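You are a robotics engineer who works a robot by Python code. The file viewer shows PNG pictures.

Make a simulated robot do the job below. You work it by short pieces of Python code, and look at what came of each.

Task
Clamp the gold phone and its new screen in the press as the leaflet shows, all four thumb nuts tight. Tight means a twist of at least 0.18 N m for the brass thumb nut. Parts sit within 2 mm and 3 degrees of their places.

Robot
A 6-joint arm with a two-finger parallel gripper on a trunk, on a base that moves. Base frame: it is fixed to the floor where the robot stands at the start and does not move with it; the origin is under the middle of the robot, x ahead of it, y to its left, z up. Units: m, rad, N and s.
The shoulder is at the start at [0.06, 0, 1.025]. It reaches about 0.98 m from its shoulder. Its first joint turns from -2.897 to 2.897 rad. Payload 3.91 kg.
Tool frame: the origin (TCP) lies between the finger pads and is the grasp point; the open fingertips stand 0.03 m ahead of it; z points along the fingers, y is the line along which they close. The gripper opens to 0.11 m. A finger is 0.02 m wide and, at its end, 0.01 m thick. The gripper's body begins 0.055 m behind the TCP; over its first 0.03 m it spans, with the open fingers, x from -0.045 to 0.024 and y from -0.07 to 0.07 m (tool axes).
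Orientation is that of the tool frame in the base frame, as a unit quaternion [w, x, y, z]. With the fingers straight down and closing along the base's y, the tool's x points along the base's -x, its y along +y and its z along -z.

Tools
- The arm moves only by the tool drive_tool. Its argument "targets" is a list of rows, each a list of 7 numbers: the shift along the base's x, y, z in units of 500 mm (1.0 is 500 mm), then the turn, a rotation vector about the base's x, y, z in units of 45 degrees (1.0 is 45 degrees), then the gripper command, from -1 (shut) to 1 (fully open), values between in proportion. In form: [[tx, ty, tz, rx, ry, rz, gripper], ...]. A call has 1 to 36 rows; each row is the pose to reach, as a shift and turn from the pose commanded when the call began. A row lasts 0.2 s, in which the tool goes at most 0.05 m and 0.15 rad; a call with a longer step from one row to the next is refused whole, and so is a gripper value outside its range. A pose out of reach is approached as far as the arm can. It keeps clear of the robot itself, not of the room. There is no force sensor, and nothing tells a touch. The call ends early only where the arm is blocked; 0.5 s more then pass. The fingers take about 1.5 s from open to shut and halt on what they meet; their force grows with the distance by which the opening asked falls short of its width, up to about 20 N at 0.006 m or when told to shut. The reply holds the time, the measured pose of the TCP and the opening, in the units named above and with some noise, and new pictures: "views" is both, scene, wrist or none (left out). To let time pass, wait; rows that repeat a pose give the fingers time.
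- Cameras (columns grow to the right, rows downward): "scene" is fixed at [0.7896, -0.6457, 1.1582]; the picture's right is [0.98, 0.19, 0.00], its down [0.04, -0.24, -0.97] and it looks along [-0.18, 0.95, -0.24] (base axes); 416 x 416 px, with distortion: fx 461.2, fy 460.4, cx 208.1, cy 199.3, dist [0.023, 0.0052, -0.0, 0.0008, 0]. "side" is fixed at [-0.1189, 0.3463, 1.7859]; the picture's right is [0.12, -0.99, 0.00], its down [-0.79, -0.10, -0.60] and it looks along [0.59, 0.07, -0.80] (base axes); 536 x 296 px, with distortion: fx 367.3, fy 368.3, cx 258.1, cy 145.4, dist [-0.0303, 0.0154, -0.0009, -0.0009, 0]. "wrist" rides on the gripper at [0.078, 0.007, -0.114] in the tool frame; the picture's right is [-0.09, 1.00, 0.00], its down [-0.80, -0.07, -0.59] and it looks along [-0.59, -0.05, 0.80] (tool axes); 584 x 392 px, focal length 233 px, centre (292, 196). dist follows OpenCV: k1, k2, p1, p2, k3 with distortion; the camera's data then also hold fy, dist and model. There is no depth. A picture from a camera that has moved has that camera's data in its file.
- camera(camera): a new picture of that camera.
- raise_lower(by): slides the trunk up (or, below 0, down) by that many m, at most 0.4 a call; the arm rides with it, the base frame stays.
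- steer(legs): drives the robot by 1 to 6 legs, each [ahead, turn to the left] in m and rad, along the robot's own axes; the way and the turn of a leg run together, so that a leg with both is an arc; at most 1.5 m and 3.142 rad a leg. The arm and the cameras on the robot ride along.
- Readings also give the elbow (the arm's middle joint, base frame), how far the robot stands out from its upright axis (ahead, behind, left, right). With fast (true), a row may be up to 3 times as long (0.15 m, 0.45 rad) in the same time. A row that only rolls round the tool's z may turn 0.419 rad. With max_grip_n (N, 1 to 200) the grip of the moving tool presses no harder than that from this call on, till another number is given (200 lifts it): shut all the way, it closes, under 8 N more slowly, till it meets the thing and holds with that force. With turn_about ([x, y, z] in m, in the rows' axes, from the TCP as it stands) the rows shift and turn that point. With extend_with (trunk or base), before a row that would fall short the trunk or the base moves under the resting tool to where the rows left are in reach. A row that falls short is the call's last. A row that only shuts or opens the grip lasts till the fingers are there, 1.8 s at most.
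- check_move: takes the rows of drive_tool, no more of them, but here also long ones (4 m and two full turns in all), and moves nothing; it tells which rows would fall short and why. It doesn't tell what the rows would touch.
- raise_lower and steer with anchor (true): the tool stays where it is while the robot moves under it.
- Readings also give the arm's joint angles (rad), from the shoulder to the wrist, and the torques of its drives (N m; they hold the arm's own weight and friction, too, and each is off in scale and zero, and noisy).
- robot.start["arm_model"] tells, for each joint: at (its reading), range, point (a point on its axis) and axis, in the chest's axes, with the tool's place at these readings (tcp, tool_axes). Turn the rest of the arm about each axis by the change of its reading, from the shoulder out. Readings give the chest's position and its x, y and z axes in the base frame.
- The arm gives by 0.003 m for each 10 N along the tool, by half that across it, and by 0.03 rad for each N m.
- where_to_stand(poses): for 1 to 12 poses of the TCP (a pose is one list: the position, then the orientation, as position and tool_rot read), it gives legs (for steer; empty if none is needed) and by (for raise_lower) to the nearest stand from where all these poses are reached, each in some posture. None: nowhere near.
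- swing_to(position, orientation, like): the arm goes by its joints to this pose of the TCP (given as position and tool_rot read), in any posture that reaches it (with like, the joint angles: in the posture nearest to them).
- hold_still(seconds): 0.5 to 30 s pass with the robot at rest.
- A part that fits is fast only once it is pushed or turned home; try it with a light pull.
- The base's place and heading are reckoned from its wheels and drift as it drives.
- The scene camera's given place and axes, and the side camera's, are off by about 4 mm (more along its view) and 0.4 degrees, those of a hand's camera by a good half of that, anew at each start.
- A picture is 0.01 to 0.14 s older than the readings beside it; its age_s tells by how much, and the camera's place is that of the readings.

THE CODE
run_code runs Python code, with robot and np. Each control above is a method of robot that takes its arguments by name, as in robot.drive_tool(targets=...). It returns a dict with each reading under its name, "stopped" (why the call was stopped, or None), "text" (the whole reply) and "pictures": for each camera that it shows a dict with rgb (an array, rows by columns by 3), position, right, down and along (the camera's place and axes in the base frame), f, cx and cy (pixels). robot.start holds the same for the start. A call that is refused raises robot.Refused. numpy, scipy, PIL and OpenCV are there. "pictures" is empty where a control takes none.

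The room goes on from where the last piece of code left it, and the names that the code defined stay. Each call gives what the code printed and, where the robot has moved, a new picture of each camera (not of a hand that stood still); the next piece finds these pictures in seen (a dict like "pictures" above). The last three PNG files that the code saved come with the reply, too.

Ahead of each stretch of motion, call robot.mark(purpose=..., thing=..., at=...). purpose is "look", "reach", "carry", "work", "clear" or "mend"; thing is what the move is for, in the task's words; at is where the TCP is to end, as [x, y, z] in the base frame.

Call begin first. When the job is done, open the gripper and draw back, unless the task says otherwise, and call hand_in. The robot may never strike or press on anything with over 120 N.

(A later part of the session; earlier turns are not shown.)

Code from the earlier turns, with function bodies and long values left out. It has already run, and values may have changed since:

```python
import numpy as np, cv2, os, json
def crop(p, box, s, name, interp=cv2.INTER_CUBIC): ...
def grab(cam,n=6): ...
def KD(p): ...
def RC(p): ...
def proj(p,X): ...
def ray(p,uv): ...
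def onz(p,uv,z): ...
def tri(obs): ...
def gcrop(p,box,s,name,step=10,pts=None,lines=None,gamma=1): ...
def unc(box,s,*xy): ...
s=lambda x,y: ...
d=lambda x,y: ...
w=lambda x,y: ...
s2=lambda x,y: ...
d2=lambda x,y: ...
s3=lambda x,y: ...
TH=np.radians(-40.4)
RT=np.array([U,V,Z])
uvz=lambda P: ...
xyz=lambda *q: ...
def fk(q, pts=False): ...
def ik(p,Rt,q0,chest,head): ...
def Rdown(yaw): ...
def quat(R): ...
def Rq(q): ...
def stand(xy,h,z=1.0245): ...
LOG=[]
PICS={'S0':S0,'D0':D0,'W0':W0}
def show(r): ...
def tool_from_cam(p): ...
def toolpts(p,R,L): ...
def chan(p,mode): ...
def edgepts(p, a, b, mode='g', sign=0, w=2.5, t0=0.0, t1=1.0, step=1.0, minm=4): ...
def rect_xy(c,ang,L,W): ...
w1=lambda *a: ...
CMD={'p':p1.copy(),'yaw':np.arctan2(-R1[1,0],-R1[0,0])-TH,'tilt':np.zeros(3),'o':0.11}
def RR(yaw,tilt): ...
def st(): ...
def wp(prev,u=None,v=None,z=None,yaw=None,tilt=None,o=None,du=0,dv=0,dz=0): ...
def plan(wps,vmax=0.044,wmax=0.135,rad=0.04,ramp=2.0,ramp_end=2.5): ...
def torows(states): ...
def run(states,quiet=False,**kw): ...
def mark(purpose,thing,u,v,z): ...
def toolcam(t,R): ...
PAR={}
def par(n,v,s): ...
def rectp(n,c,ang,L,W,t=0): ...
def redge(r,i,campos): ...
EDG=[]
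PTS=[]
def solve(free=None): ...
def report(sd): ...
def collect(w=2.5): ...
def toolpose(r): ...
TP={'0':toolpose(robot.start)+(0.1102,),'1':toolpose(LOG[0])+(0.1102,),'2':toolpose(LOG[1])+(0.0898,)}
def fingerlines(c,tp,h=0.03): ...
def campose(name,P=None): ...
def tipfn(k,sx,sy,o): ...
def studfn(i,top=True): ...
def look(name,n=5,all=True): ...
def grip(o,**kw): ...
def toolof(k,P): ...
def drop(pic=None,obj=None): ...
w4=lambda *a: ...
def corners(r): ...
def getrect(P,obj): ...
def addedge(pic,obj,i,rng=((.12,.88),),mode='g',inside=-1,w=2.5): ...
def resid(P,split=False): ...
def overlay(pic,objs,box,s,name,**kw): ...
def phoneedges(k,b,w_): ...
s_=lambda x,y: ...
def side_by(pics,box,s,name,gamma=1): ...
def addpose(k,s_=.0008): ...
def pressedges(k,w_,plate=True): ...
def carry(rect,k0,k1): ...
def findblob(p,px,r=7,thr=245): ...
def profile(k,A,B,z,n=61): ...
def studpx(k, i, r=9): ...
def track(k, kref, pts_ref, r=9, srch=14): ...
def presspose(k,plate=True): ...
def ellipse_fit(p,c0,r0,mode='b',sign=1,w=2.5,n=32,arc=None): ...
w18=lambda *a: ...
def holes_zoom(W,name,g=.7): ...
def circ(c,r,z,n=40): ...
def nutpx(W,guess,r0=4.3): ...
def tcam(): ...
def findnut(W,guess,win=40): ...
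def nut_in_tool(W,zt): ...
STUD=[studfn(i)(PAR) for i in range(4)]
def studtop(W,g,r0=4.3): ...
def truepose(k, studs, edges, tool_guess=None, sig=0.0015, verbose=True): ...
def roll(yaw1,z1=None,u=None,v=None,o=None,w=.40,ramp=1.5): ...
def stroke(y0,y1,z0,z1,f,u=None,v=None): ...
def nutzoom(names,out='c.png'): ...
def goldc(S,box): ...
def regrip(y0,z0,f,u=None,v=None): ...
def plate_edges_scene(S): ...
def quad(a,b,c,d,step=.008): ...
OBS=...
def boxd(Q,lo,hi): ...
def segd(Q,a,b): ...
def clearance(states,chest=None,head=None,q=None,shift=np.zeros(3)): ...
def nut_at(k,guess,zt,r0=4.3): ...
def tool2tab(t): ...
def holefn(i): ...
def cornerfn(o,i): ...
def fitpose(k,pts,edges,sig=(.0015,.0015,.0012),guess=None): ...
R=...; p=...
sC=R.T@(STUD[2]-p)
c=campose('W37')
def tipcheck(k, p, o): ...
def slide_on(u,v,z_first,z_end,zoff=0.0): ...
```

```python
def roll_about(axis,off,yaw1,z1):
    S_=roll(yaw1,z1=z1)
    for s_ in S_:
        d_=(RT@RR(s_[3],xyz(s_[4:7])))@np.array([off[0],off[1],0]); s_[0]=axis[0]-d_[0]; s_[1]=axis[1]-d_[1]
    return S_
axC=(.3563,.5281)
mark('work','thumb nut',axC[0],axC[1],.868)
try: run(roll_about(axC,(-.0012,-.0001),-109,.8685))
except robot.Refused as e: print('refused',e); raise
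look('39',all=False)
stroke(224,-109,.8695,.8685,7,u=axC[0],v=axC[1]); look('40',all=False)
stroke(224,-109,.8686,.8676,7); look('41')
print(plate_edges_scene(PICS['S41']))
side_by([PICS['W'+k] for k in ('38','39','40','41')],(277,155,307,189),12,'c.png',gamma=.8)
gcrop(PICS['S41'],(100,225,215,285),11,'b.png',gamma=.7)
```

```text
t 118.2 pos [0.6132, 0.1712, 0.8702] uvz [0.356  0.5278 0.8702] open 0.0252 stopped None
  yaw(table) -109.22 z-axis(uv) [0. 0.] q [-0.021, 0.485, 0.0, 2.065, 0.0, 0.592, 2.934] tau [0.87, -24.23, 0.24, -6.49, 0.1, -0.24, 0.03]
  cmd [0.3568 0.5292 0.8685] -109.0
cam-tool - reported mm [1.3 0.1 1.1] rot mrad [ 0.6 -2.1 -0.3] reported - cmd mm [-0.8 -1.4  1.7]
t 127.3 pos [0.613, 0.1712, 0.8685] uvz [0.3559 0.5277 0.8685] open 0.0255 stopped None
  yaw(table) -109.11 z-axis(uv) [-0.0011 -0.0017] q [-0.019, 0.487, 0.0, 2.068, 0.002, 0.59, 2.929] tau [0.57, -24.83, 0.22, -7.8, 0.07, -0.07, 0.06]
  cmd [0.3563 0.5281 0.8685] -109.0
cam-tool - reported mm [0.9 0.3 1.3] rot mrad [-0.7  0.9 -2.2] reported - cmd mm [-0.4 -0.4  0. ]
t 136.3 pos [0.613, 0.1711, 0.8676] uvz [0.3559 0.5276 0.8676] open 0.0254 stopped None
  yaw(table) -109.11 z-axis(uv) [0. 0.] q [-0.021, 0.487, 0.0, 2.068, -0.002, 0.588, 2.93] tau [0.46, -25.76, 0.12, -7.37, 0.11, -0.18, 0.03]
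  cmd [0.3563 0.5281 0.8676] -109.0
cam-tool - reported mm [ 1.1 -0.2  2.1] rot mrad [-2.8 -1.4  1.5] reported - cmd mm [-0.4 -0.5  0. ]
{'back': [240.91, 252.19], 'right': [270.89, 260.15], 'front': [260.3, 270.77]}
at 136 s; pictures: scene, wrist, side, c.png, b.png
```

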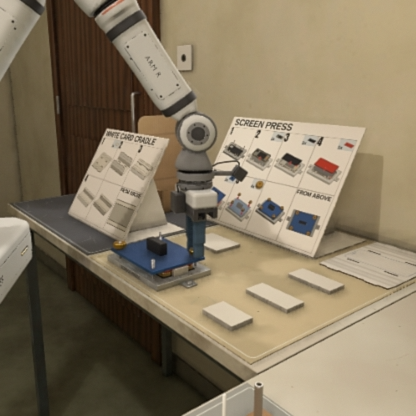

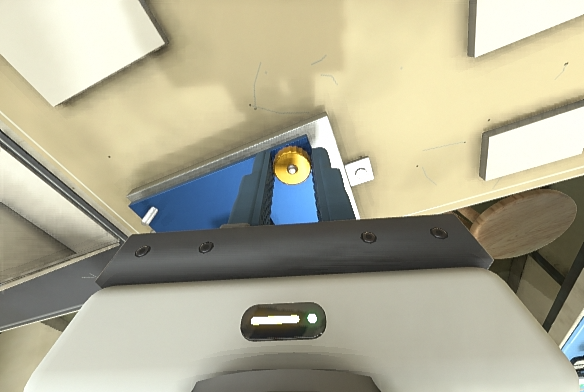

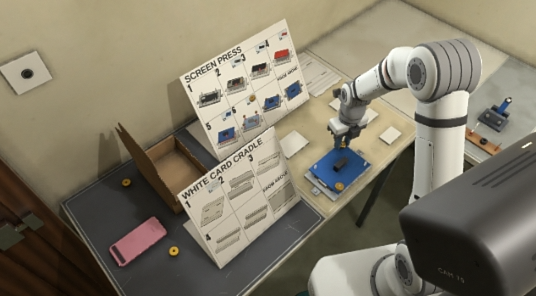

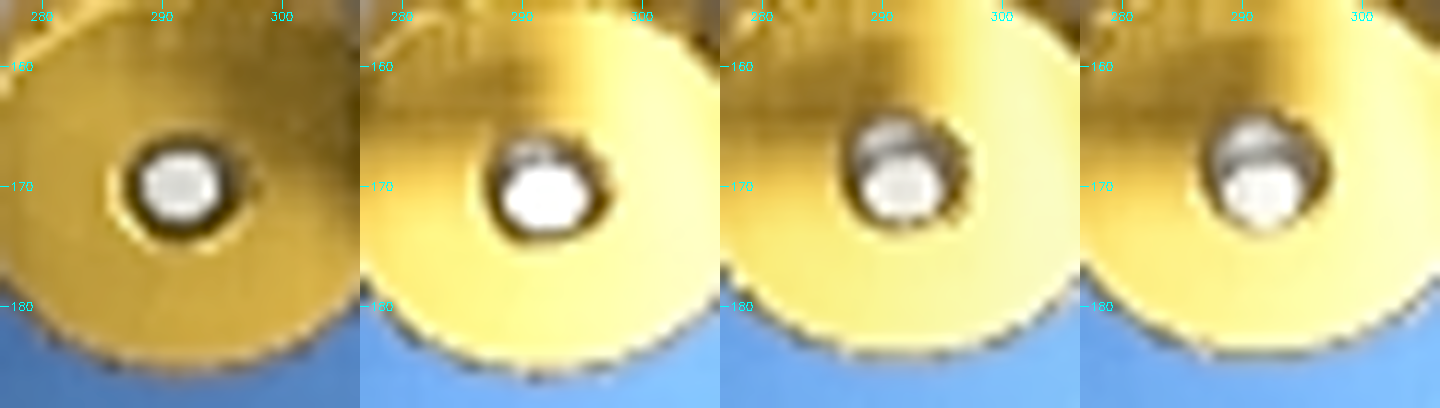

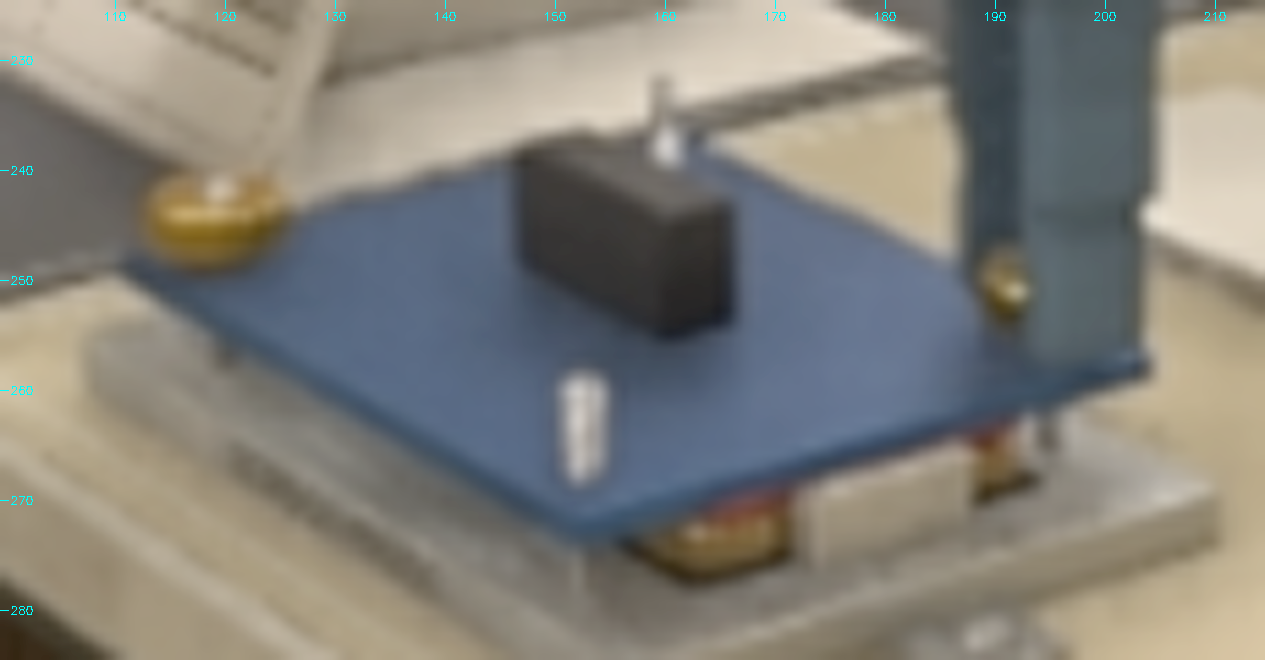

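```python
regrip(224,.8677,7); look('42',all=False)
run(roll(-109,z1=.8668)); look('43')
print(plate_edges_scene(PICS['S43']))
side_by([PICS['W'+k] for k in ('34','42','43')],(270,140,314,188),11,'c.png',gamma=.7)
side_by([PICS['S41'],PICS['S43']],(100,225,215,285),11,'b.png',gamma=.7)
```

```text
t 141.6 pos [0.6135, 0.1712, 0.8682] uvz [0.3562 0.528  0.8682] open 0.0258 stopped None
  yaw(table) -136.05 z-axis(uv) [ 0.0011 -0.0071] q [-0.023, 0.489, 0.0, 2.065, -0.007, 0.593, -2.878] tau [0.3, -25.26, 0.23, -7.37, 0.0, -0.08, 0.05]
  cmd [0.3563 0.5281 0.8677] 224.0
cam-tool - reported mm [ 1.1 -0.1  1.7] rot mrad [ 1.2 -0.5  2.8] reported - cmd mm [-0.1 -0.1  0.5]
t 145.4 pos [0.6126, 0.1701, 0.8668] uvz [0.3563 0.5266 0.8668] open 0.0249 stopped None
  yaw(table) -109.33 z-axis(uv) [ 0.0005 -0.0028] q [-0.021, 0.489, 0.0, 2.07, 0.0, 0.583, 2.934] tau [0.46, -24.79, 0.18, -7.83, 0.05, -0.11, 0.02]
  cmd [0.3563 0.5281 0.8668] -109.0
cam-tool - reported mm [-0.4  0.1  1.1] rot mrad [ 1.1 -0.7 -0.5] reported - cmd mm [-0.  -1.5  0. ]
{'back': [240.79, 252.57], 'right': [270.9, 260.13], 'front': [260.31, 270.71]}
at 145 s; pictures: scene, wrist, side, c.png, b.png
```

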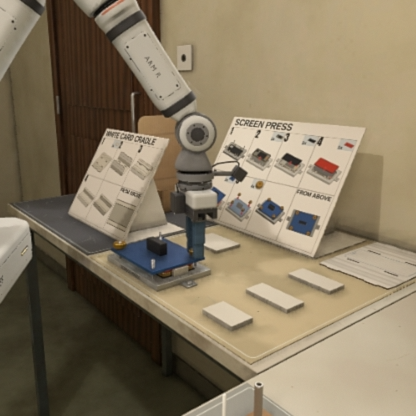

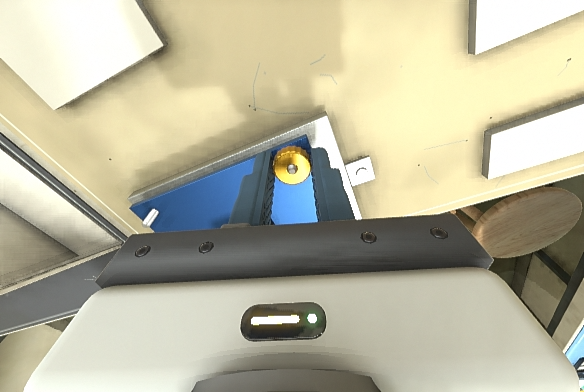

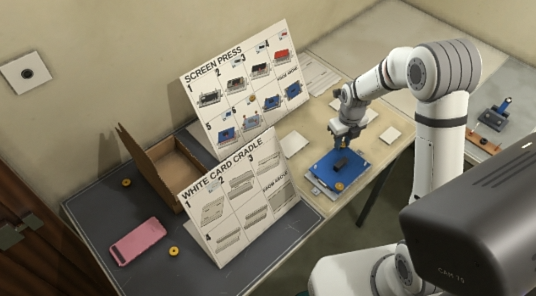

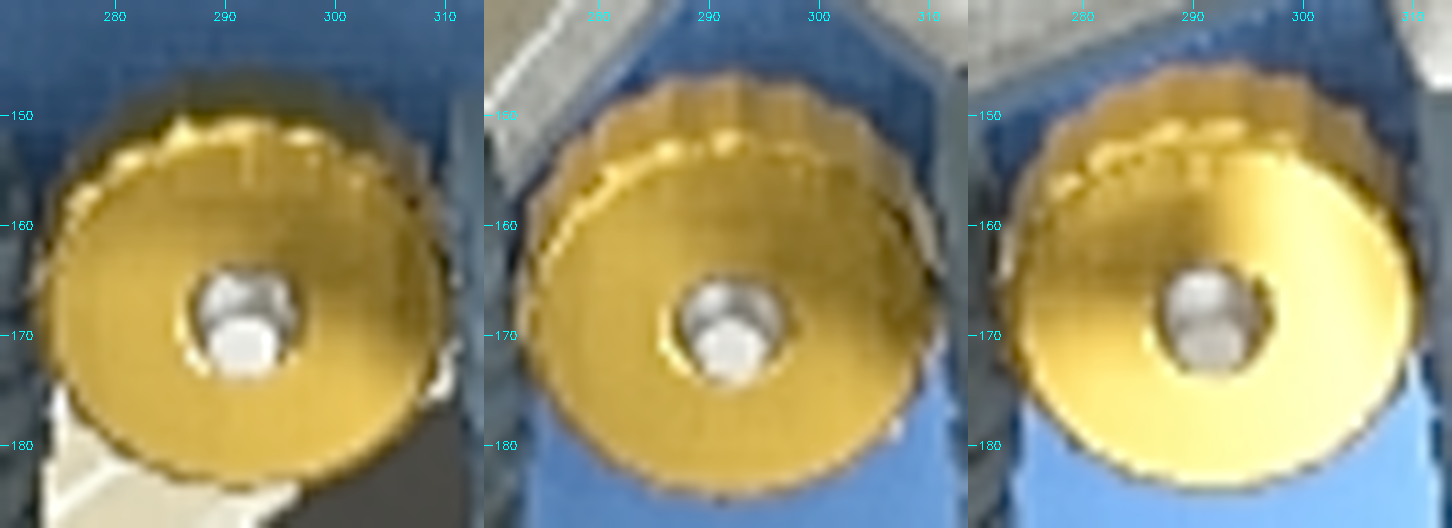

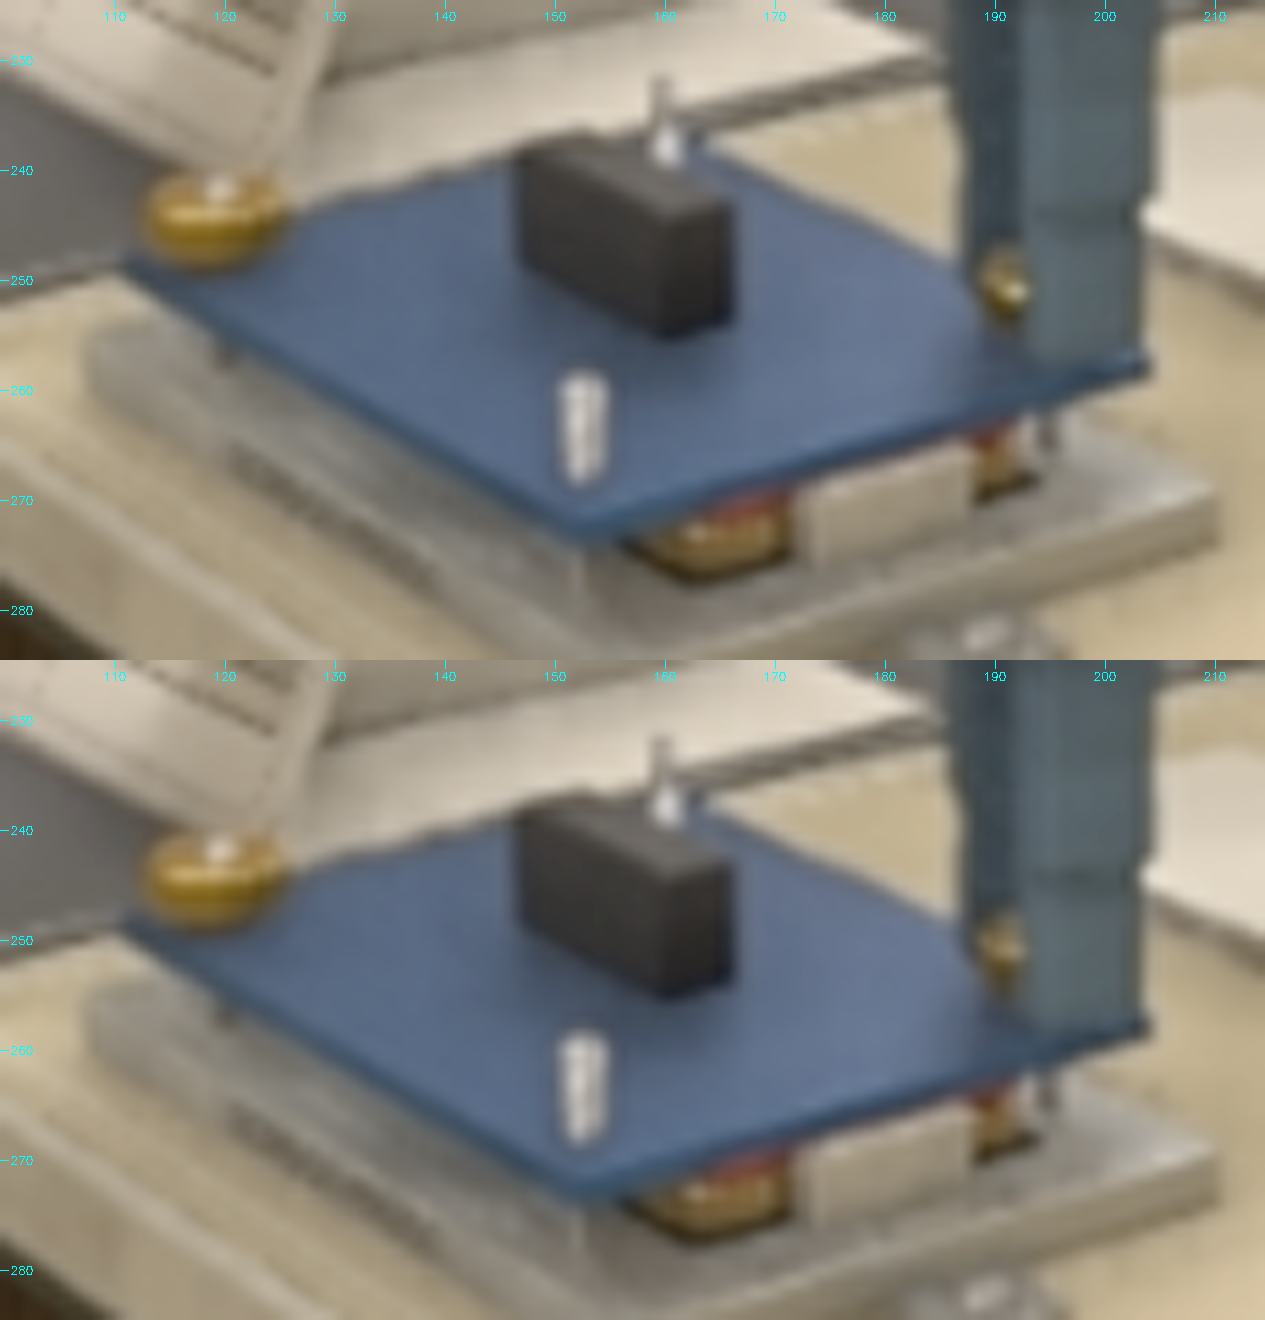

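```python
import inspect
W=look('44')
gcrop(PICS['S44'],(0,0,416,416),2,'a.png',step=50)
gcrop(PICS['D44'],(0,0,536,296),2,'b.png',step=50)
gcrop(PICS['W44'],(0,0,584,392),2,'c.png',step=50)
```

```text
cam-tool - reported mm [-0.4  0.1  1.1] rot mrad [ 1.1 -0.7 -0.5] reported - cmd mm [-0.  -1.5  0. ]
at 145 s; pictures: a.png, b.png, c.png
```

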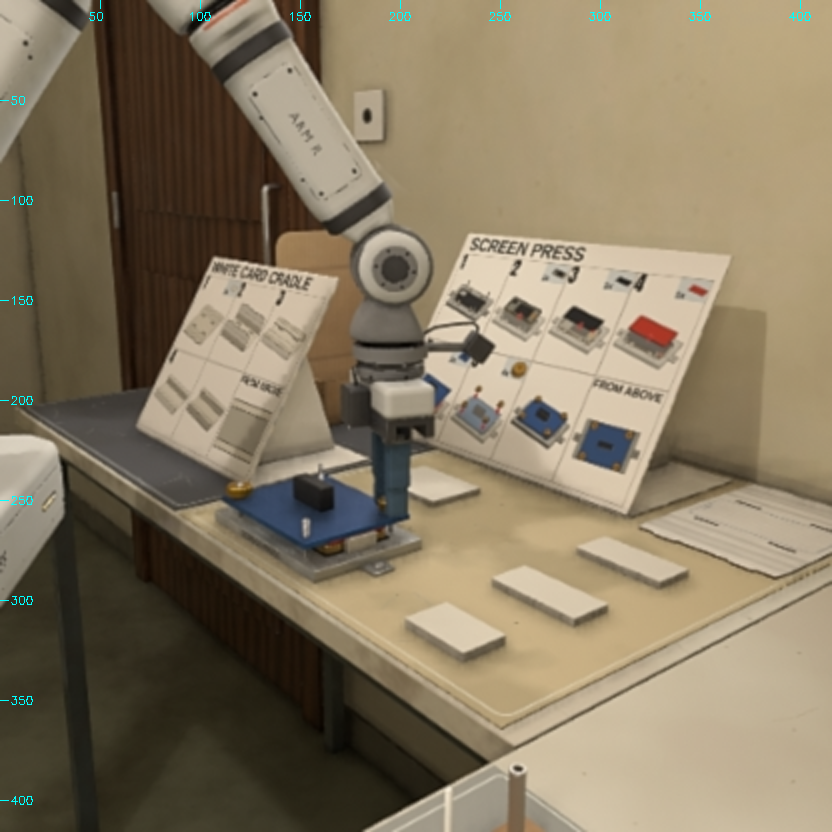

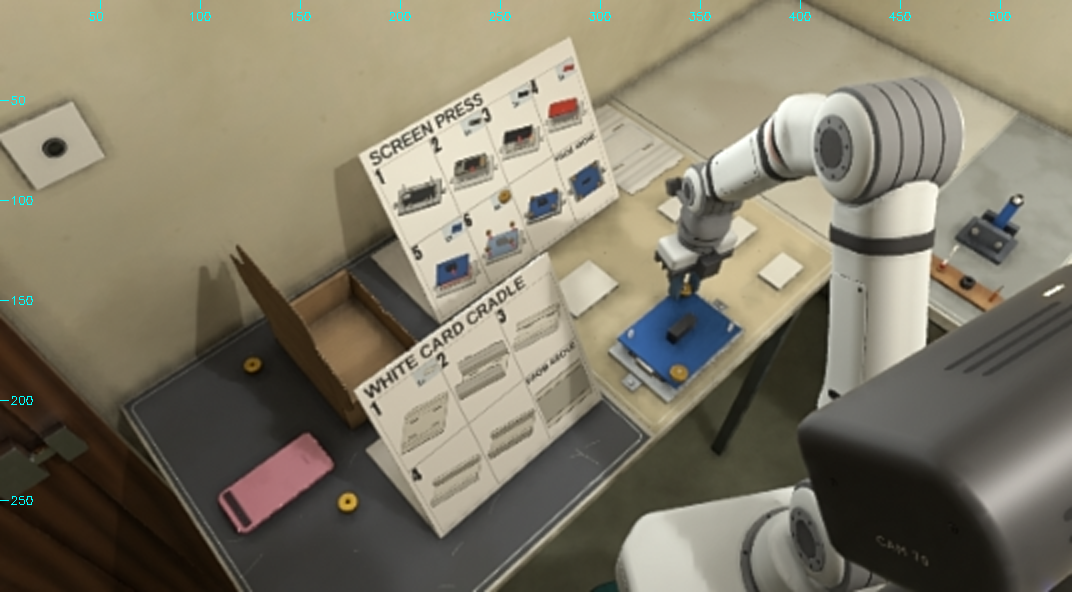

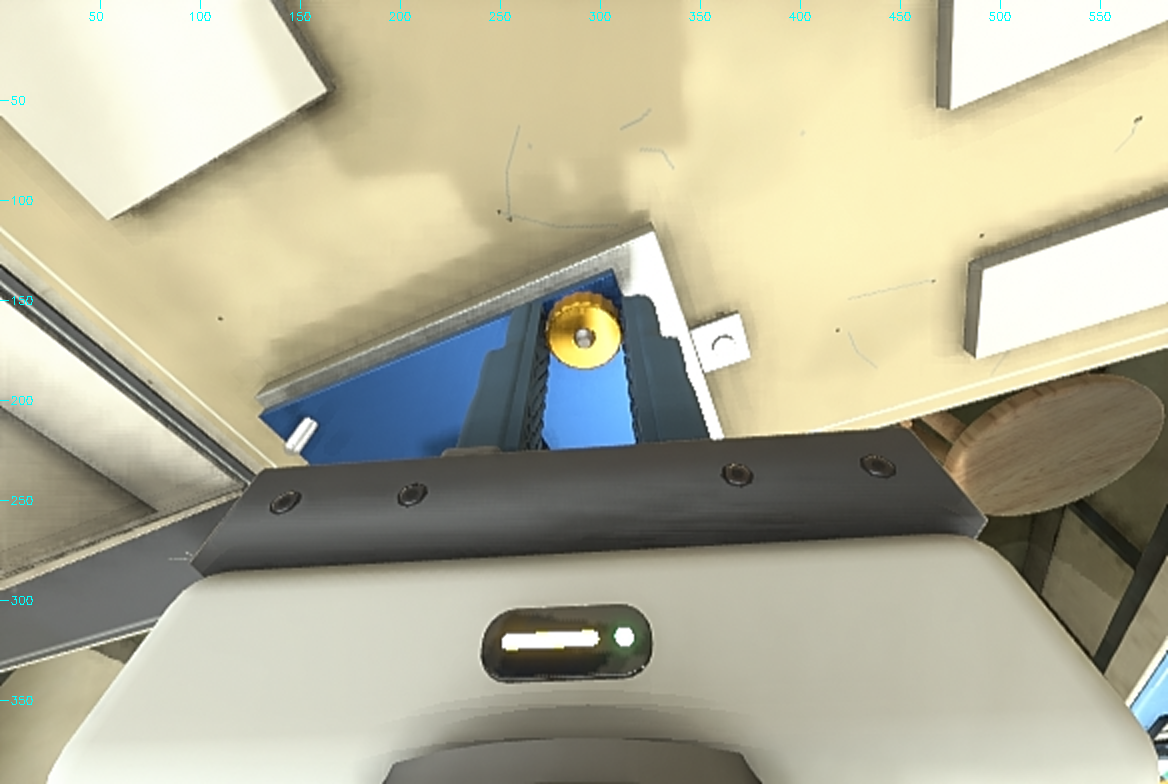

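```python
print({k:(v.shape,v.min(0).round(3),v.max(0).round(3)) for k,v in OBS.items()})
```

```text
{'cradle': ((1360, 3), array([-0.172,  0.49 ,  0.806]), array([0.139, 0.624, 1.033])), 'gusset': ((880, 3), array([-0.09 ,  0.5  ,  0.806]), array([0.06 , 0.665, 0.94 ])), 'leaflet': ((2106, 3), array([0.043, 0.756, 0.806]), array([0.462, 0.908, 1.066])), 'lid': ((1587, 3), array([-0.165,  0.655,  0.806]), array([-0.16 ,  0.955,  1.058])), 'box': ((532, 3), array([-0.165,  0.7  ,  0.868]), array([-0.025,  0.91 ,  0.868])), 'wall': ((2232, 3), array([-0.5  ,  0.968,  0.81 ]), array([0.7  , 0.968, 1.5  ])), 'handle': ((55, 3), array([0.27 , 0.471, 0.859]), array([0.32 , 0.489, 0.859]))}
at 145 s; pictures: none, as the robot has not moved
```

```python
G=np.array([[u,v,0.05] for u in np.arange(-.6,-.1,.05) for v in np.arange(-.15,.4,.05)])
res=[]
for k in PICS:
    if k[0]!='W' or k[1:] not in TP: continue
    c=campose(k); d_=(G-c['position'])@c['along']; px=proj(c,G)
    ok=(d_>0)&(px[:,0]>0)&(px[:,0]<584)&(px[:,1]>0)&(px[:,1]<392)
    free=ok&((px[:,1]<215)|(px[:,0]<90)|(px[:,0]>500))
    res.append((int(free.sum()),int(ok.sum()),k))
print(len(G),sorted(res)[::-1][:8])
r=robot.camera(camera='wrist'); print(r.keys()); print(r['text'])
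for n,(a,b,k) in zip('abc',sorted(res)[::-1][:3]):
    c=campose(k); px=proj(c,G); gcrop(PICS[k],(0,0,584,392),2,n+'.png',step=50,pts=[p_ for p_ in px if abs(p_).max()<2000],gamma=.7)
```

```text
110 [(108, 110, 'W33'), (108, 110, 'W31'), (108, 110, 'W30'), (108, 110, 'W29'), (108, 110, 'W28'), (100, 110, 'W35'), (95, 110, 'W36'), (81, 110, 'W34')]
dict_keys(['stopped', 'text', 'taken', 'pictures'])
taken
at 145 s; pictures: a.png, b.png, c.png
```

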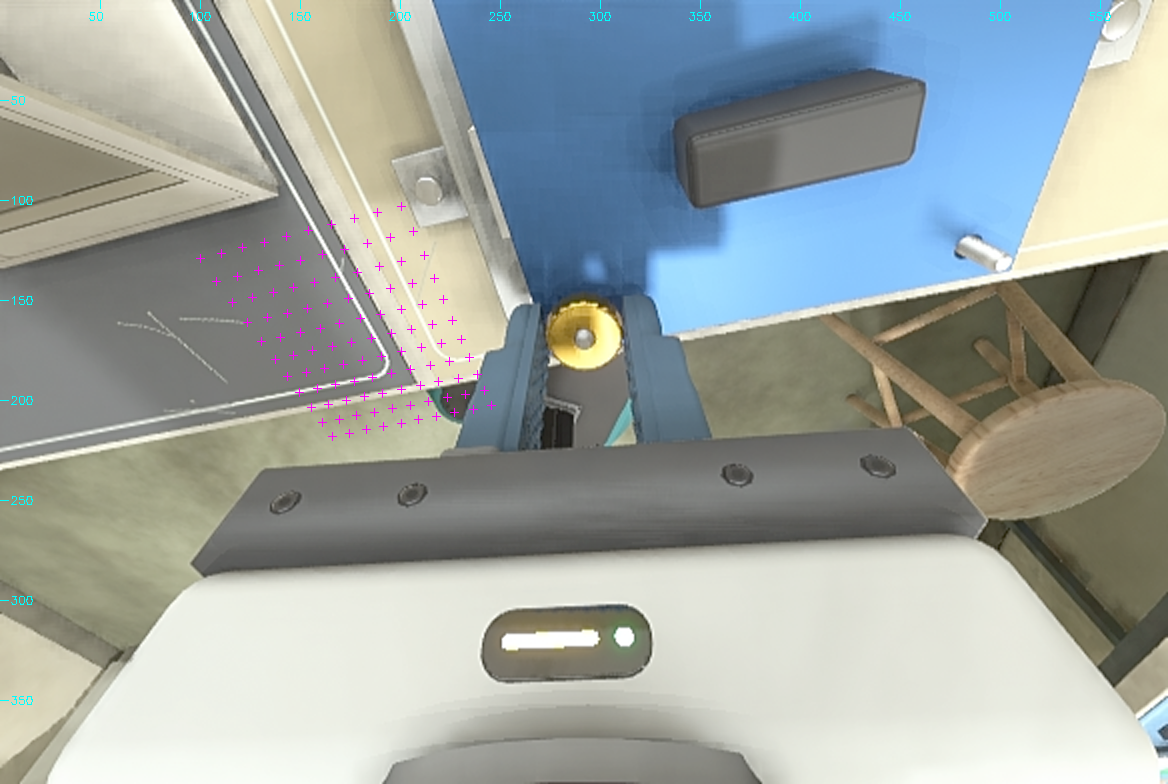

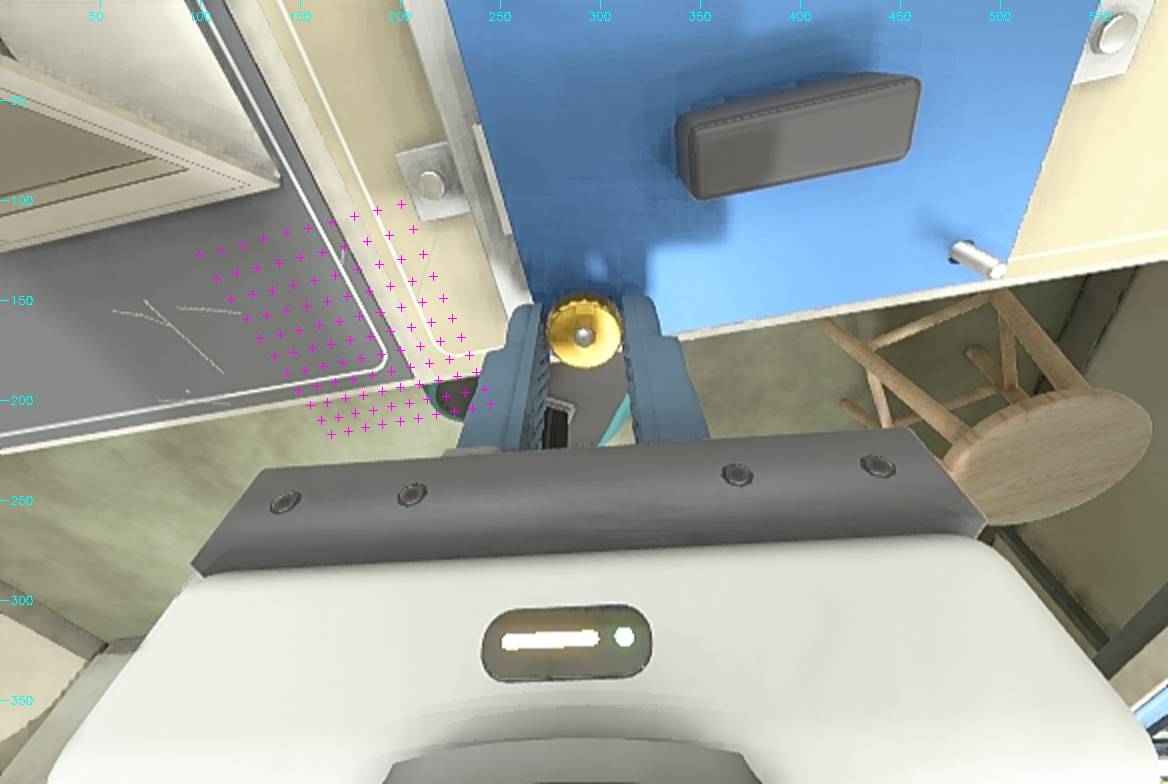

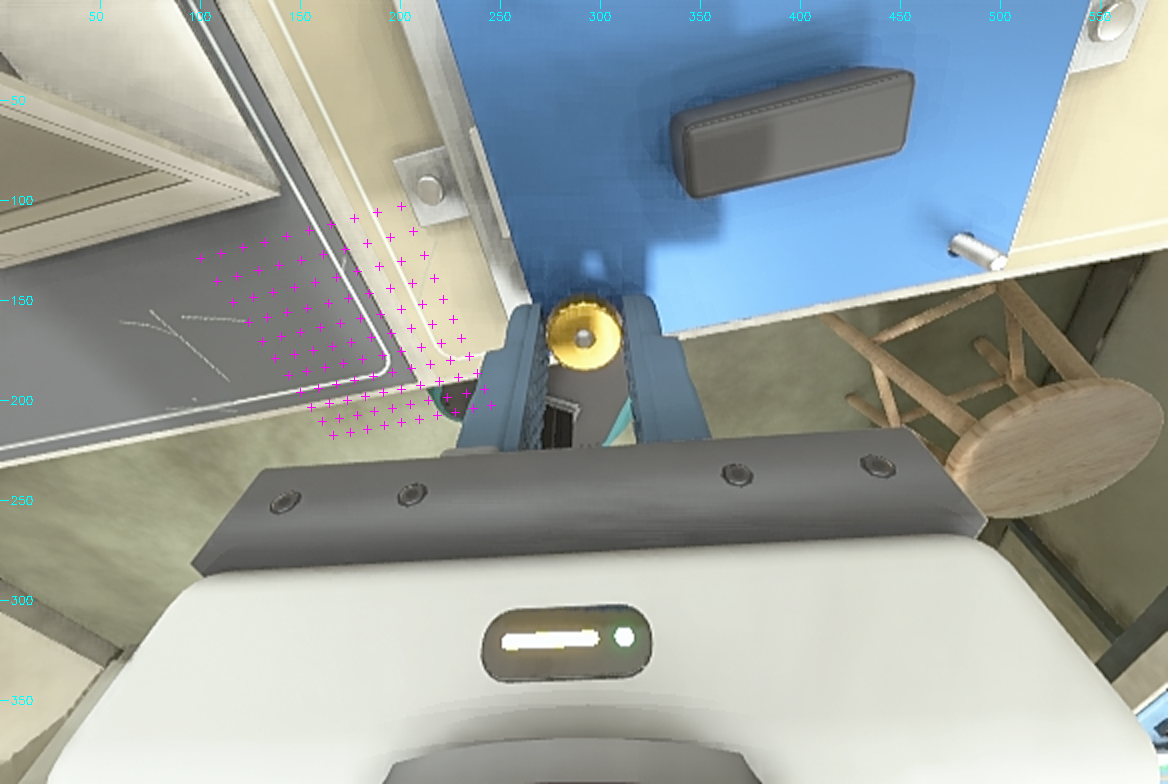

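```python
r=LOG[-1]; ch=np.array(r['chest position']); hd=np.arctan2(r['chest axes'][0][1],r['chest axes'][0][0])
b1=uvz(ch)[:2]; h1=hd-TH; print('base uv',b1,np.degrees(h1),'odo',uvz(np.r_[r['robot x, y, heading'][:2],0]),np.degrees(r['robot x, y, heading'][2]-TH))
keep=dict(CMD)
for b2,H in [((-.24,.115),75),((-.24,.115),62),((-.27,.115),62)]:
    b2=np.array(b2); H=np.radians(H); c2=xyz(b2[0],b2[1],ch[2])
    print('stand',b2,np.degrees(H))
    for nm,s_ in [('n2',np.r_[-.234,.613,.835,0,0,0,0,.038]),('n3',np.r_[-.217,.888,.835,0,0,0,0,.038]),('B',np.r_[.3563,.4321,.866,0,0,0,0,.034]),('C',np.r_[.3569,.5277,.866,0,0,0,0,.034]),('D',np.r_[.2332,.5284,.866,0,0,0,0,.034]),('A',np.r_[.2326,.4328,.866,0,0,0,0,.034])]:
        print(nm,end=' '); qs=clearance([s_],chest=c2,head=H+TH,q=np.array([0,.5,0,2.07,0,.58,0]))
print(robot.start['arm_model'])
```

```text
base uv [0.0871 0.087 ] 57.570130781369656 odo [0.0872 0.0909 0.    ] 57.87521275149011
stand [-0.24   0.115] 75.0
n2 cradle/wrist 16mm@0  cradle/forearm 22mm@0  cradle/flange 23mm@0  cradle/motor 27mm@0  lid/wrist 35mm@0  lid/motor 35mm@0
  q min [-0.2835  0.5353  0.      2.1285  0.      0.4777  1.5924  0.    ] 
  q max [-0.2835  0.5353  0.      2.1285  0.      0.4777  1.5924  0.    ]
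n3 lid/wrist 6mm@0  lid/motor 8mm@0  wall/body 10mm@0  lid/forearm 12mm@0  lid/flange 13mm@0  lid/body 29mm@0
  q min [-0.2514  1.0822  0.      0.9787  0.      1.0806  1.5603  0.    ] 
  q max [-0.2514  1.0822  0.      0.9787  0.      1.0806  1.5603  0.    ]
B handle/fingers 25mm@0  handle/body 63mm@0  handle/motor 81mm@0  handle/flange 89mm@0  handle/camera 118mm@0  cradle/camera 161mm@0
  q min [0.8893 0.8305 0.     1.4013 0.     0.9097 0.4196 0.    ] 
  q max [0.8893 0.8305 0.     1.4013 0.     0.9097 0.4196 0.    ]
C handle/fingers 26mm@0  handle/body 63mm@0  handle/motor 81mm@0  handle/flange 89mm@0  handle/camera 119mm@0  cradle/camera 121mm@0
  q min [0.7611 0.9413 0.     1.1771 0.     1.0231 0.5478 0.    ] 
  q max [0.7611 0.9413 0.     1.1771 0.     1.0231 0.5478 0.    ]
D handle/fingers 26mm@0  cradle/camera 27mm@0  handle/body 63mm@0  cradle/flange 67mm@0  cradle/body 70mm@0  handle/motor 72mm@0
  q min [0.6486 0.7124 0.     1.6388 0.     0.7904 0.6603 0.    ] 
  q max [0.6486 0.7124 0.     1.6388 0.     0.7904 0.6603 0.    ]
A handle/fingers 26mm@0  handle/body 63mm@0  handle/motor 72mm@0  cradle/body 84mm@0  handle/flange 89mm@0  cradle/fingers 89mm@0
  q min [0.792  0.6125 0.     1.8379 0.     0.6911 0.5169 0.    ] 
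  q max [0.792  0.6125 0.     1.8379 0.     0.6911 0.5169 0.    ]
stand [-0.24   0.115] 62.0
n2 cradle/wrist 16mm@0  cradle/forearm 22mm@0  cradle/flange 23mm@0  cradle/motor 27mm@0  lid/wrist 35mm@0  lid/motor 35mm@0
  q min [-0.5385  0.5433  0.      2.1114  0.      0.4869  1.6205  0.    ] 
  q max [-0.5385  0.5433  0.      2.1114  0.      0.4869  1.6205  0.    ]
n3 lid/wrist 6mm@0  lid/motor 8mm@0  wall/body 10mm@0  lid/forearm 12mm@0  lid/flange 13mm@0  lid/body 29mm@0
  q min [-0.4959  1.0988  0.      0.9443  0.      1.0984  1.5779  0.    ] 
  q max [-0.4959  1.0988  0.      0.9443  0.      1.0984  1.5779  0.    ]
B handle/fingers 25mm@0  handle/body 63mm@0  handle/motor 81mm@0  handle/flange 89mm@0  handle/camera 118mm@0  cradle/camera 161mm@0
  q min [0.6469 0.8095 0.     1.4437 0.     0.8883 0.4351 0.    ] 
  q max [0.6469 0.8095 0.     1.4437 0.     0.8883 0.4351 0.    ]
C handle/fingers 26mm@0  handle/body 63mm@0  handle/motor 81mm@0  handle/flange 89mm@0  handle/camera 119mm@0  cradle/camera 121mm@0
  q min [0.5181 0.9199 0.     1.2207 0.     1.001  0.5639 0.    ] 
  q max [0.5181 0.9199 0.     1.2207 0.     1.001  0.5639 0.    ]
D handle/fingers 26mm@0  cradle/camera 27mm@0  handle/body 63mm@0  cradle/flange 67mm@0  cradle/body 70mm@0  handle/motor 72mm@0
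  q min [0.4014 0.6992 0.     1.6652 0.     0.7771 0.6807 0.    ] 
  q max [0.4014 0.6992 0.     1.6652 0.     0.7771 0.6807 0.    ]
A handle/fingers 26mm@0  handle/body 63mm@0  handle/motor 72mm@0  cradle/body 84mm@0  handle/flange 89mm@0  cradle/fingers 89mm@0
  q min [0.5447 0.5976 0.     1.8674 0.     0.6765 0.5373 0.    ] 
  q max [0.5447 0.5976 0.     1.8674 0.     0.6765 0.5373 0.    ]
stand [-0.27   0.115] 62.0
n2 cradle/wrist 16mm@0  cradle/forearm 22mm@0  cradle/flange 23mm@0  cradle/motor 27mm@0  lid/wrist 35mm@0  lid/motor 35mm@0
  q min [-0.4711  0.5425  0.      2.1129  0.      0.4861  1.5531  0.    ] 
  q max [-0.4711  0.5425  0.      2.1129  0.      0.4861  1.5531  0.    ]
n3 lid/wrist 6mm@0  lid/motor 8mm@0  wall/body 10mm@0  lid/forearm 12mm@0  lid/flange 13mm@0  lid/body 29mm@0
  q min [-0.4542  1.1002  0.      0.9414  0.      1.0999  1.5363  0.    ] 
  q max [-0.4542  1.1002  0.      0.9414  0.      1.0999  1.5363  0.    ]
B handle/fingers 25mm@0  handle/body 63mm@0  handle/motor 81mm@0  handle/flange 89mm@0  handle/camera 118mm@0  cradle/camera 161mm@0
  q min [0.6663 0.8722 0.     1.3172 0.     0.9522 0.4158 0.    ] 
  q max [0.6663 0.8722 0.     1.3172 0.     0.9522 0.4158 0.    ]
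C handle/fingers 26mm@0  handle/body 63mm@0  handle/motor 81mm@0  handle/flange 89mm@0  handle/camera 119mm@0  cradle/camera 121mm@0
  q min [0.5411 0.9907 0.     1.0767 0.     1.0741 0.541  0.    ] 
  q max [0.5411 0.9907 0.     1.0767 0.     1.0741 0.541  0.    ]
D handle/fingers 26mm@0  cradle/camera 27mm@0  handle/body 63mm@0  cradle/flange 67mm@0  cradle/body 70mm@0  handle/motor 72mm@0
  q min [0.433  0.7458 0.     1.5718 0.     0.8239 0.649  0.    ] 
  q max [0.433  0.7458 0.     1.5718 0.     0.8239 0.649  0.    ]
A handle/fingers 26mm@0  handle/body 63mm@0  handle/motor 72mm@0  cradle/body 84mm@0  handle/flange 89mm@0  cradle/fingers 89mm@0
  q min [0.573  0.6442 0.     1.775  0.     0.7224 0.509  0.    ] 
  q max [0.573  0.6442 0.     1.775  0.     0.7224 0.509  0.    ]
{'at': [-0.02112, -0.07889, 0.0, 2.19772, 0.0, 1.02259, 0.02094], 'range': [[-2.86234, 2.86234], [-1.46608, 2.05949], [0.0, 0.0], [0.03491, 2.56563], [-2.86234, 2.86234], [-2.00713, 2.00713], [-3.00197, 3.00197]], 'point': [[0.06, 0.0, -0.1598], [0.06, 0.0, 0.0002], [0.0505, -0.0002, 0.1198], [0.0661, 0.0001, 0.4019], [0.1868, 0.0026, 0.3725], [0.4015, 0.0072, 0.2414], [0.4015, 0.0072, 0.1714]], 'axis': [[0.0, 0.0, -1.0], [-0.0211, 0.9998, 0.0], [0.0, 0.0, 0.0], [-0.0211, 0.9998, 0.0], [0.8534, 0.018, -0.521], [-0.0211, 0.9998, 0.0], [0.0001, 0.0, -1.0]], 'slides': [False, False, False, False, False, False, False], 'tcp': [0.4015, 0.0072, 0.0364], 'tool_axes': [[-1.0, -0.0001, -0.0001], [-0.0001, 1.0, 0.0], [0.0001, 0.0, -1.0]]}
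at 145 s; pictures: none, as the robot has not moved
```

```python
keep=dict(CMD); CMD['o']=.036
S_=plan([dict(z=.935,o=.040),dict(u=.26,v=.55,z=1.06,yaw=-45,o=.042),dict(u=.203,v=.564,z=1.11,yaw=-12.4)],rad=.035)
CMD.update(keep); S_=[wp(st(),o=.036)]+S_
qs=clearance(S_); print(len(S_))
print(robot.check_move(targets=torows(S_))['text'])
mark('clear','thumb nut',.203,.564,1.11)
r=run(S_,max_grip_n=15); print(r['text'])
W=look('45'); print(plate_edges_scene(PICS['S45']))
gcrop(W,(0,0,584,392),2,'a.png',step=50,gamma=.8)
gcrop(PICS['S45'],(100,215,230,300),8,'b.png')
```

```text
handle/fingers 37mm@0  handle/body 68mm@0  handle/motor 71mm@0  cradle/fingers 78mm@16  handle/flange 89mm@0  cradle/body 120mm@7
  q min [-0.3721  0.1011  0.      1.8592  0.      0.579   1.5932  0.    ] 
  q max [-0.0204  0.4935  0.      2.0691  0.      1.1812  2.9276  0.    ]
17
every row is in reach
t 149.3 pos [0.5187, 0.2975, 1.1099] uvz [0.2022 0.5627 1.1099] open 0.0425 stopped None
  yaw(table) -12.32 z-axis(uv) [-0.0015  0.0058] q [-0.372, 0.098, 0.0, 1.857, 0.002, 1.182, 1.592] tau [0.81, -17.93, 0.19, -11.18, 0.12, 0.0, 0.0]
  cmd [0.203 0.564 1.11 ] -12.4
clock: 149.3
position: [0.5187, 0.2975, 1.1099]
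tool_rot: [0.0, 0.444, 0.896, 0.003]
opening: 0.0425
joint angles: [-0.372, 0.098, 0.0, 1.857, 0.002, 1.182, 1.592]
joint torques: [0.81, -17.93, 0.19, -11.18, 0.12, 0.0, 0.0]
elbow: [0.2398, 0.0758, 1.4194]
joints allow a turn about the tool's z of: [1.396, -4.538]
trunk travel left (down, up): [-0.45, 0.16]
robot x, y, heading: [0.1253, 0.0127, 0.305]
stands out: [0.526, 0.26, 0.267, 0.263]
chest position: [0.1226, 0.0097, 1.0262]
chest axes: [[0.9554, 0.2952, -0.0001], [-0.2952, 0.9554, 0.0], [0.0, 0.0001, 1.0]]
cam-tool - reported mm [2.  1.  1.3] rot mrad [-0.4 -0.5  0.2] reported - cmd mm [-0.8 -1.3 -0.1]
{'back': [241.55, 250.43], 'right': [270.67, 260.11], 'front': [260.11, 270.79]}
at 149 s; pictures: scene, wrist, side, a.png, b.png
```

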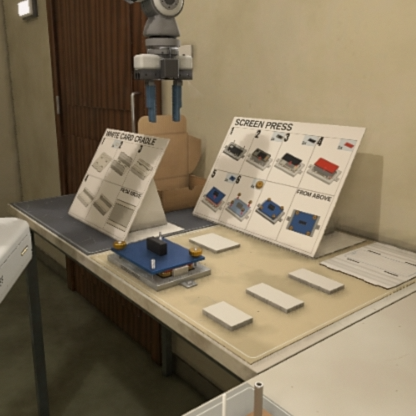

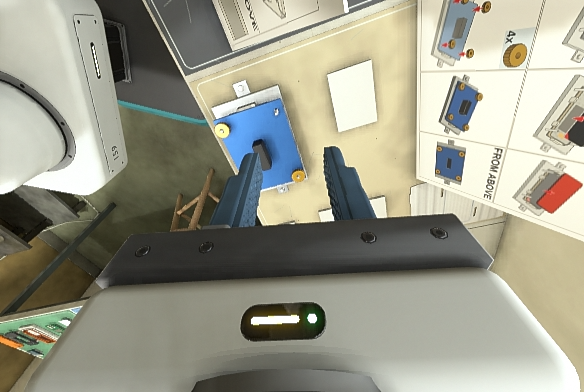

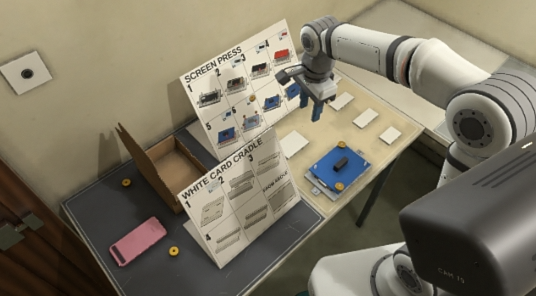

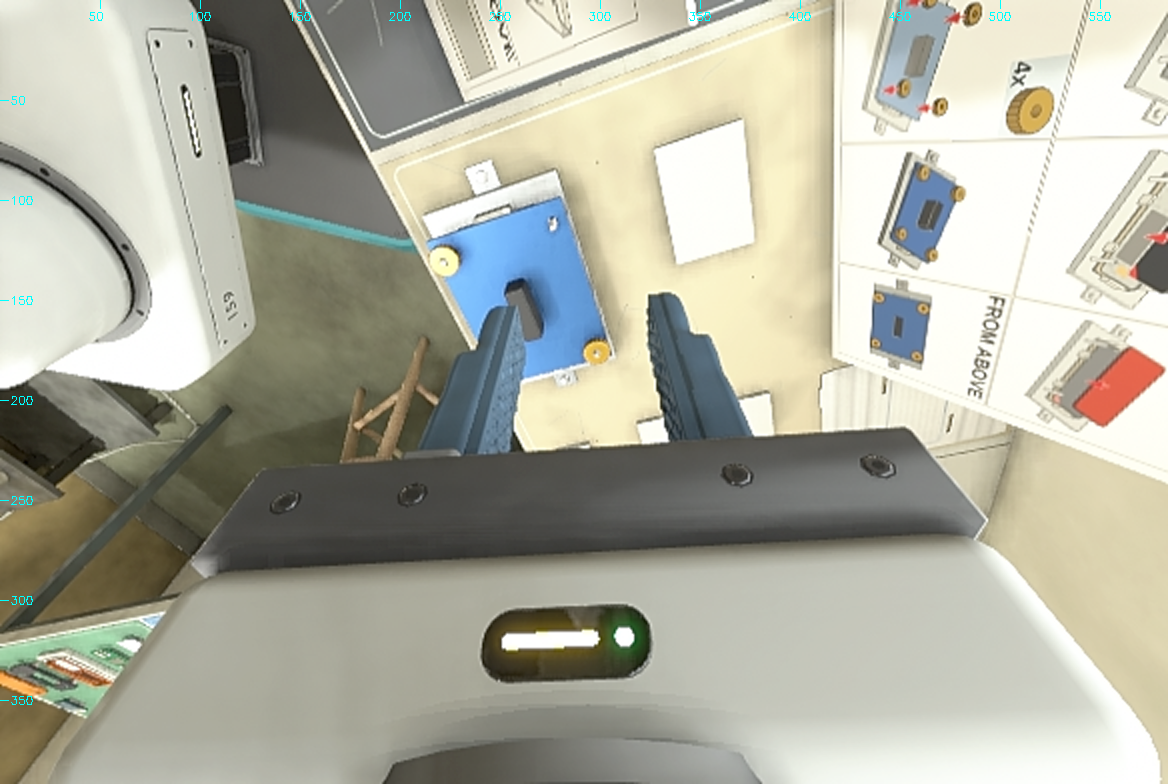

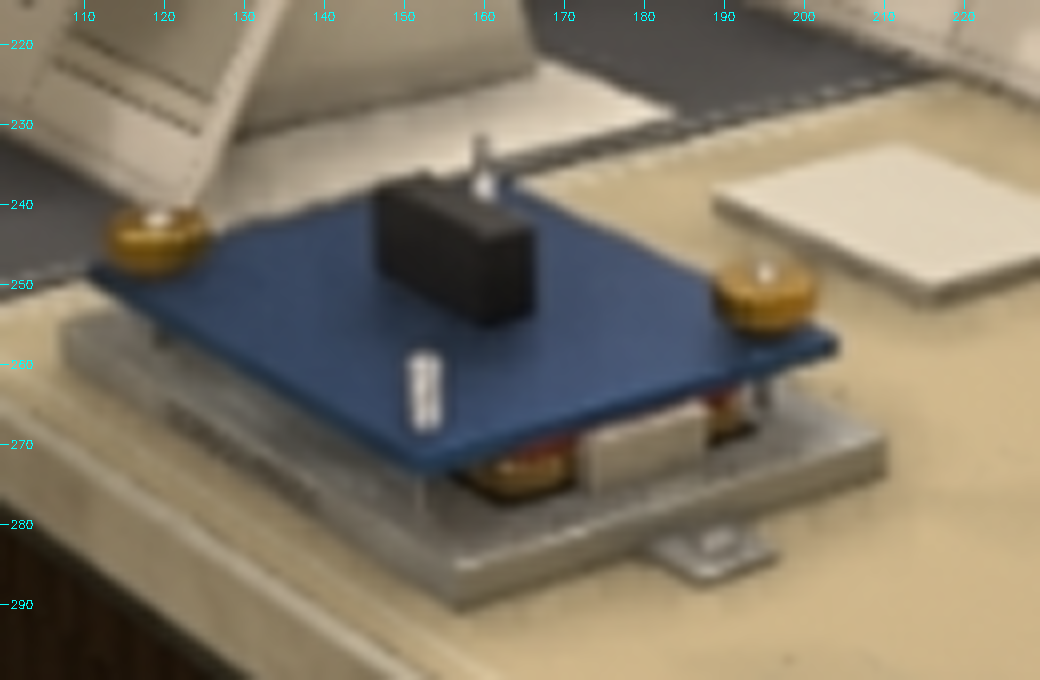

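```python
c=campose('W45')
for z in (.80,.86,.90):
    Q=onz(c,[(127,163),(92,194),(104,20)],z); print(z,Q[:,:2].round(3).tolist(),np.linalg.norm(Q[:,:2]-b1,axis=1))
X,e=tri([(c,(122,166)),(campose('S45'),(27,222))]); print(X,e,np.linalg.norm(X[:2]-b1))
print('table edge',onz(c,[(188,82),(146,5),(258,218)],.8045)[:,:2])
```

```text
0.8 [[0.247, 0.198], [0.288, 0.07], [0.044, 0.329]] [0.1946 0.2014 0.2458]
0.86 [[0.23, 0.253], [0.265, 0.143], [0.056, 0.365]] [0.219  0.1867 0.2799]
0.9 [[0.219, 0.289], [0.25, 0.191], [0.064, 0.389]] [0.2415 0.1937 0.3031]
[0.2153 0.2748 0.9113] [array([-8.8,  1. ]), array([5.8, 3.2])] 0.2273701259174608
table edge [[0.1516 0.4016]
 [0.0484 0.3998]
 [0.4632 0.3975]]
at 149 s; pictures: none, as the robot has not moved
```

```python
b2=np.array([-.245,.105]); H2=np.radians(70)
d_=b1-b2; hm=np.arctan2(d_[1],d_[0]); legs=[[0,float(hm-h1)],[-float(np.linalg.norm(d_)),0],[0,float(H2-hm)]]; print(legs)
mark('reach','thumb nut',-.234,.595,1.11)
r=robot.steer(legs=legs); LOG.append(r); print(r['text']); show(r)
R=Rq(r['tool_rot']); CMD.update(p=np.array(r['position']),yaw=np.arctan2(-R[1,0],-R[0,0])-TH); CMD['yaw']=(CMD['yaw']+np.pi)%(2*np.pi)-np.pi
W=look('46'); print(st())
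gcrop(W,(0,0,584,392),2,'a.png',step=50,gamma=.8)
gcrop(PICS['D46'],(0,0,536,296),2,'b.png',step=50)
gcrop(PICS['S46'],(0,0,416,416),2,'c.png',step=50)
```

```text
[[0, -1.0589755234809537], [-0.3325773211924135, 0], [0, 1.275917666938348]]
clock: 161.9
position: [0.2455, 0.5618, 1.1098]
tool_rot: [0.0, 0.387, 0.922, 0.0]
opening: 0.0425
joint angles: [-0.374, 0.098, 0.0, 1.857, 0.0, 1.183, 1.599]
joint torques: [0.4, -17.82, 0.17, -11.17, 0.08, -0.04, 0.03]
elbow: [-0.0019, 0.3031, 1.4197]
trunk travel left (down, up): [-0.45, 0.16]
robot x, y, heading: [-0.109, 0.2244, 0.431]
stands out: [0.525, 0.26, 0.267, 0.263]
chest position: [-0.1109, 0.2237, 1.0248]
chest axes: [[0.9088, 0.4173, -0.0001], [-0.4173, 0.9088, 0.0], [0.0001, 0.0001, 1.0]]
stopped in leg 3: the robot was blocked (the scanner: something stands in the base's way); the commanded pose is now the measured one
t 161.9 pos [0.2455, 0.5618, 1.1098] uvz [-0.1772  0.5869  1.1098] open 0.0425 stopped stopped in leg 3: the robot was blocked (the scanner: something stands in the base's way); the commanded pose is now the measured one
  yaw(table) -5.14 z-axis(uv) [0. 0.] q [-0.374, 0.098, 0.0, 1.857, 0.0, 1.183, 1.599] tau [0.4, -17.82, 0.17, -11.17, 0.08, -0.04, 0.03]
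cam-tool - reported mm [-0.6 -0.3  1.6] rot mrad [2.5 0.  1.8] reported - cmd mm [0. 0. 0.]
[-0.1772  0.5869  1.1098 -0.0897  0.      0.      0.      0.042 ]
at 162 s; pictures: scene, wrist, side, a.png, b.png, c.png
```

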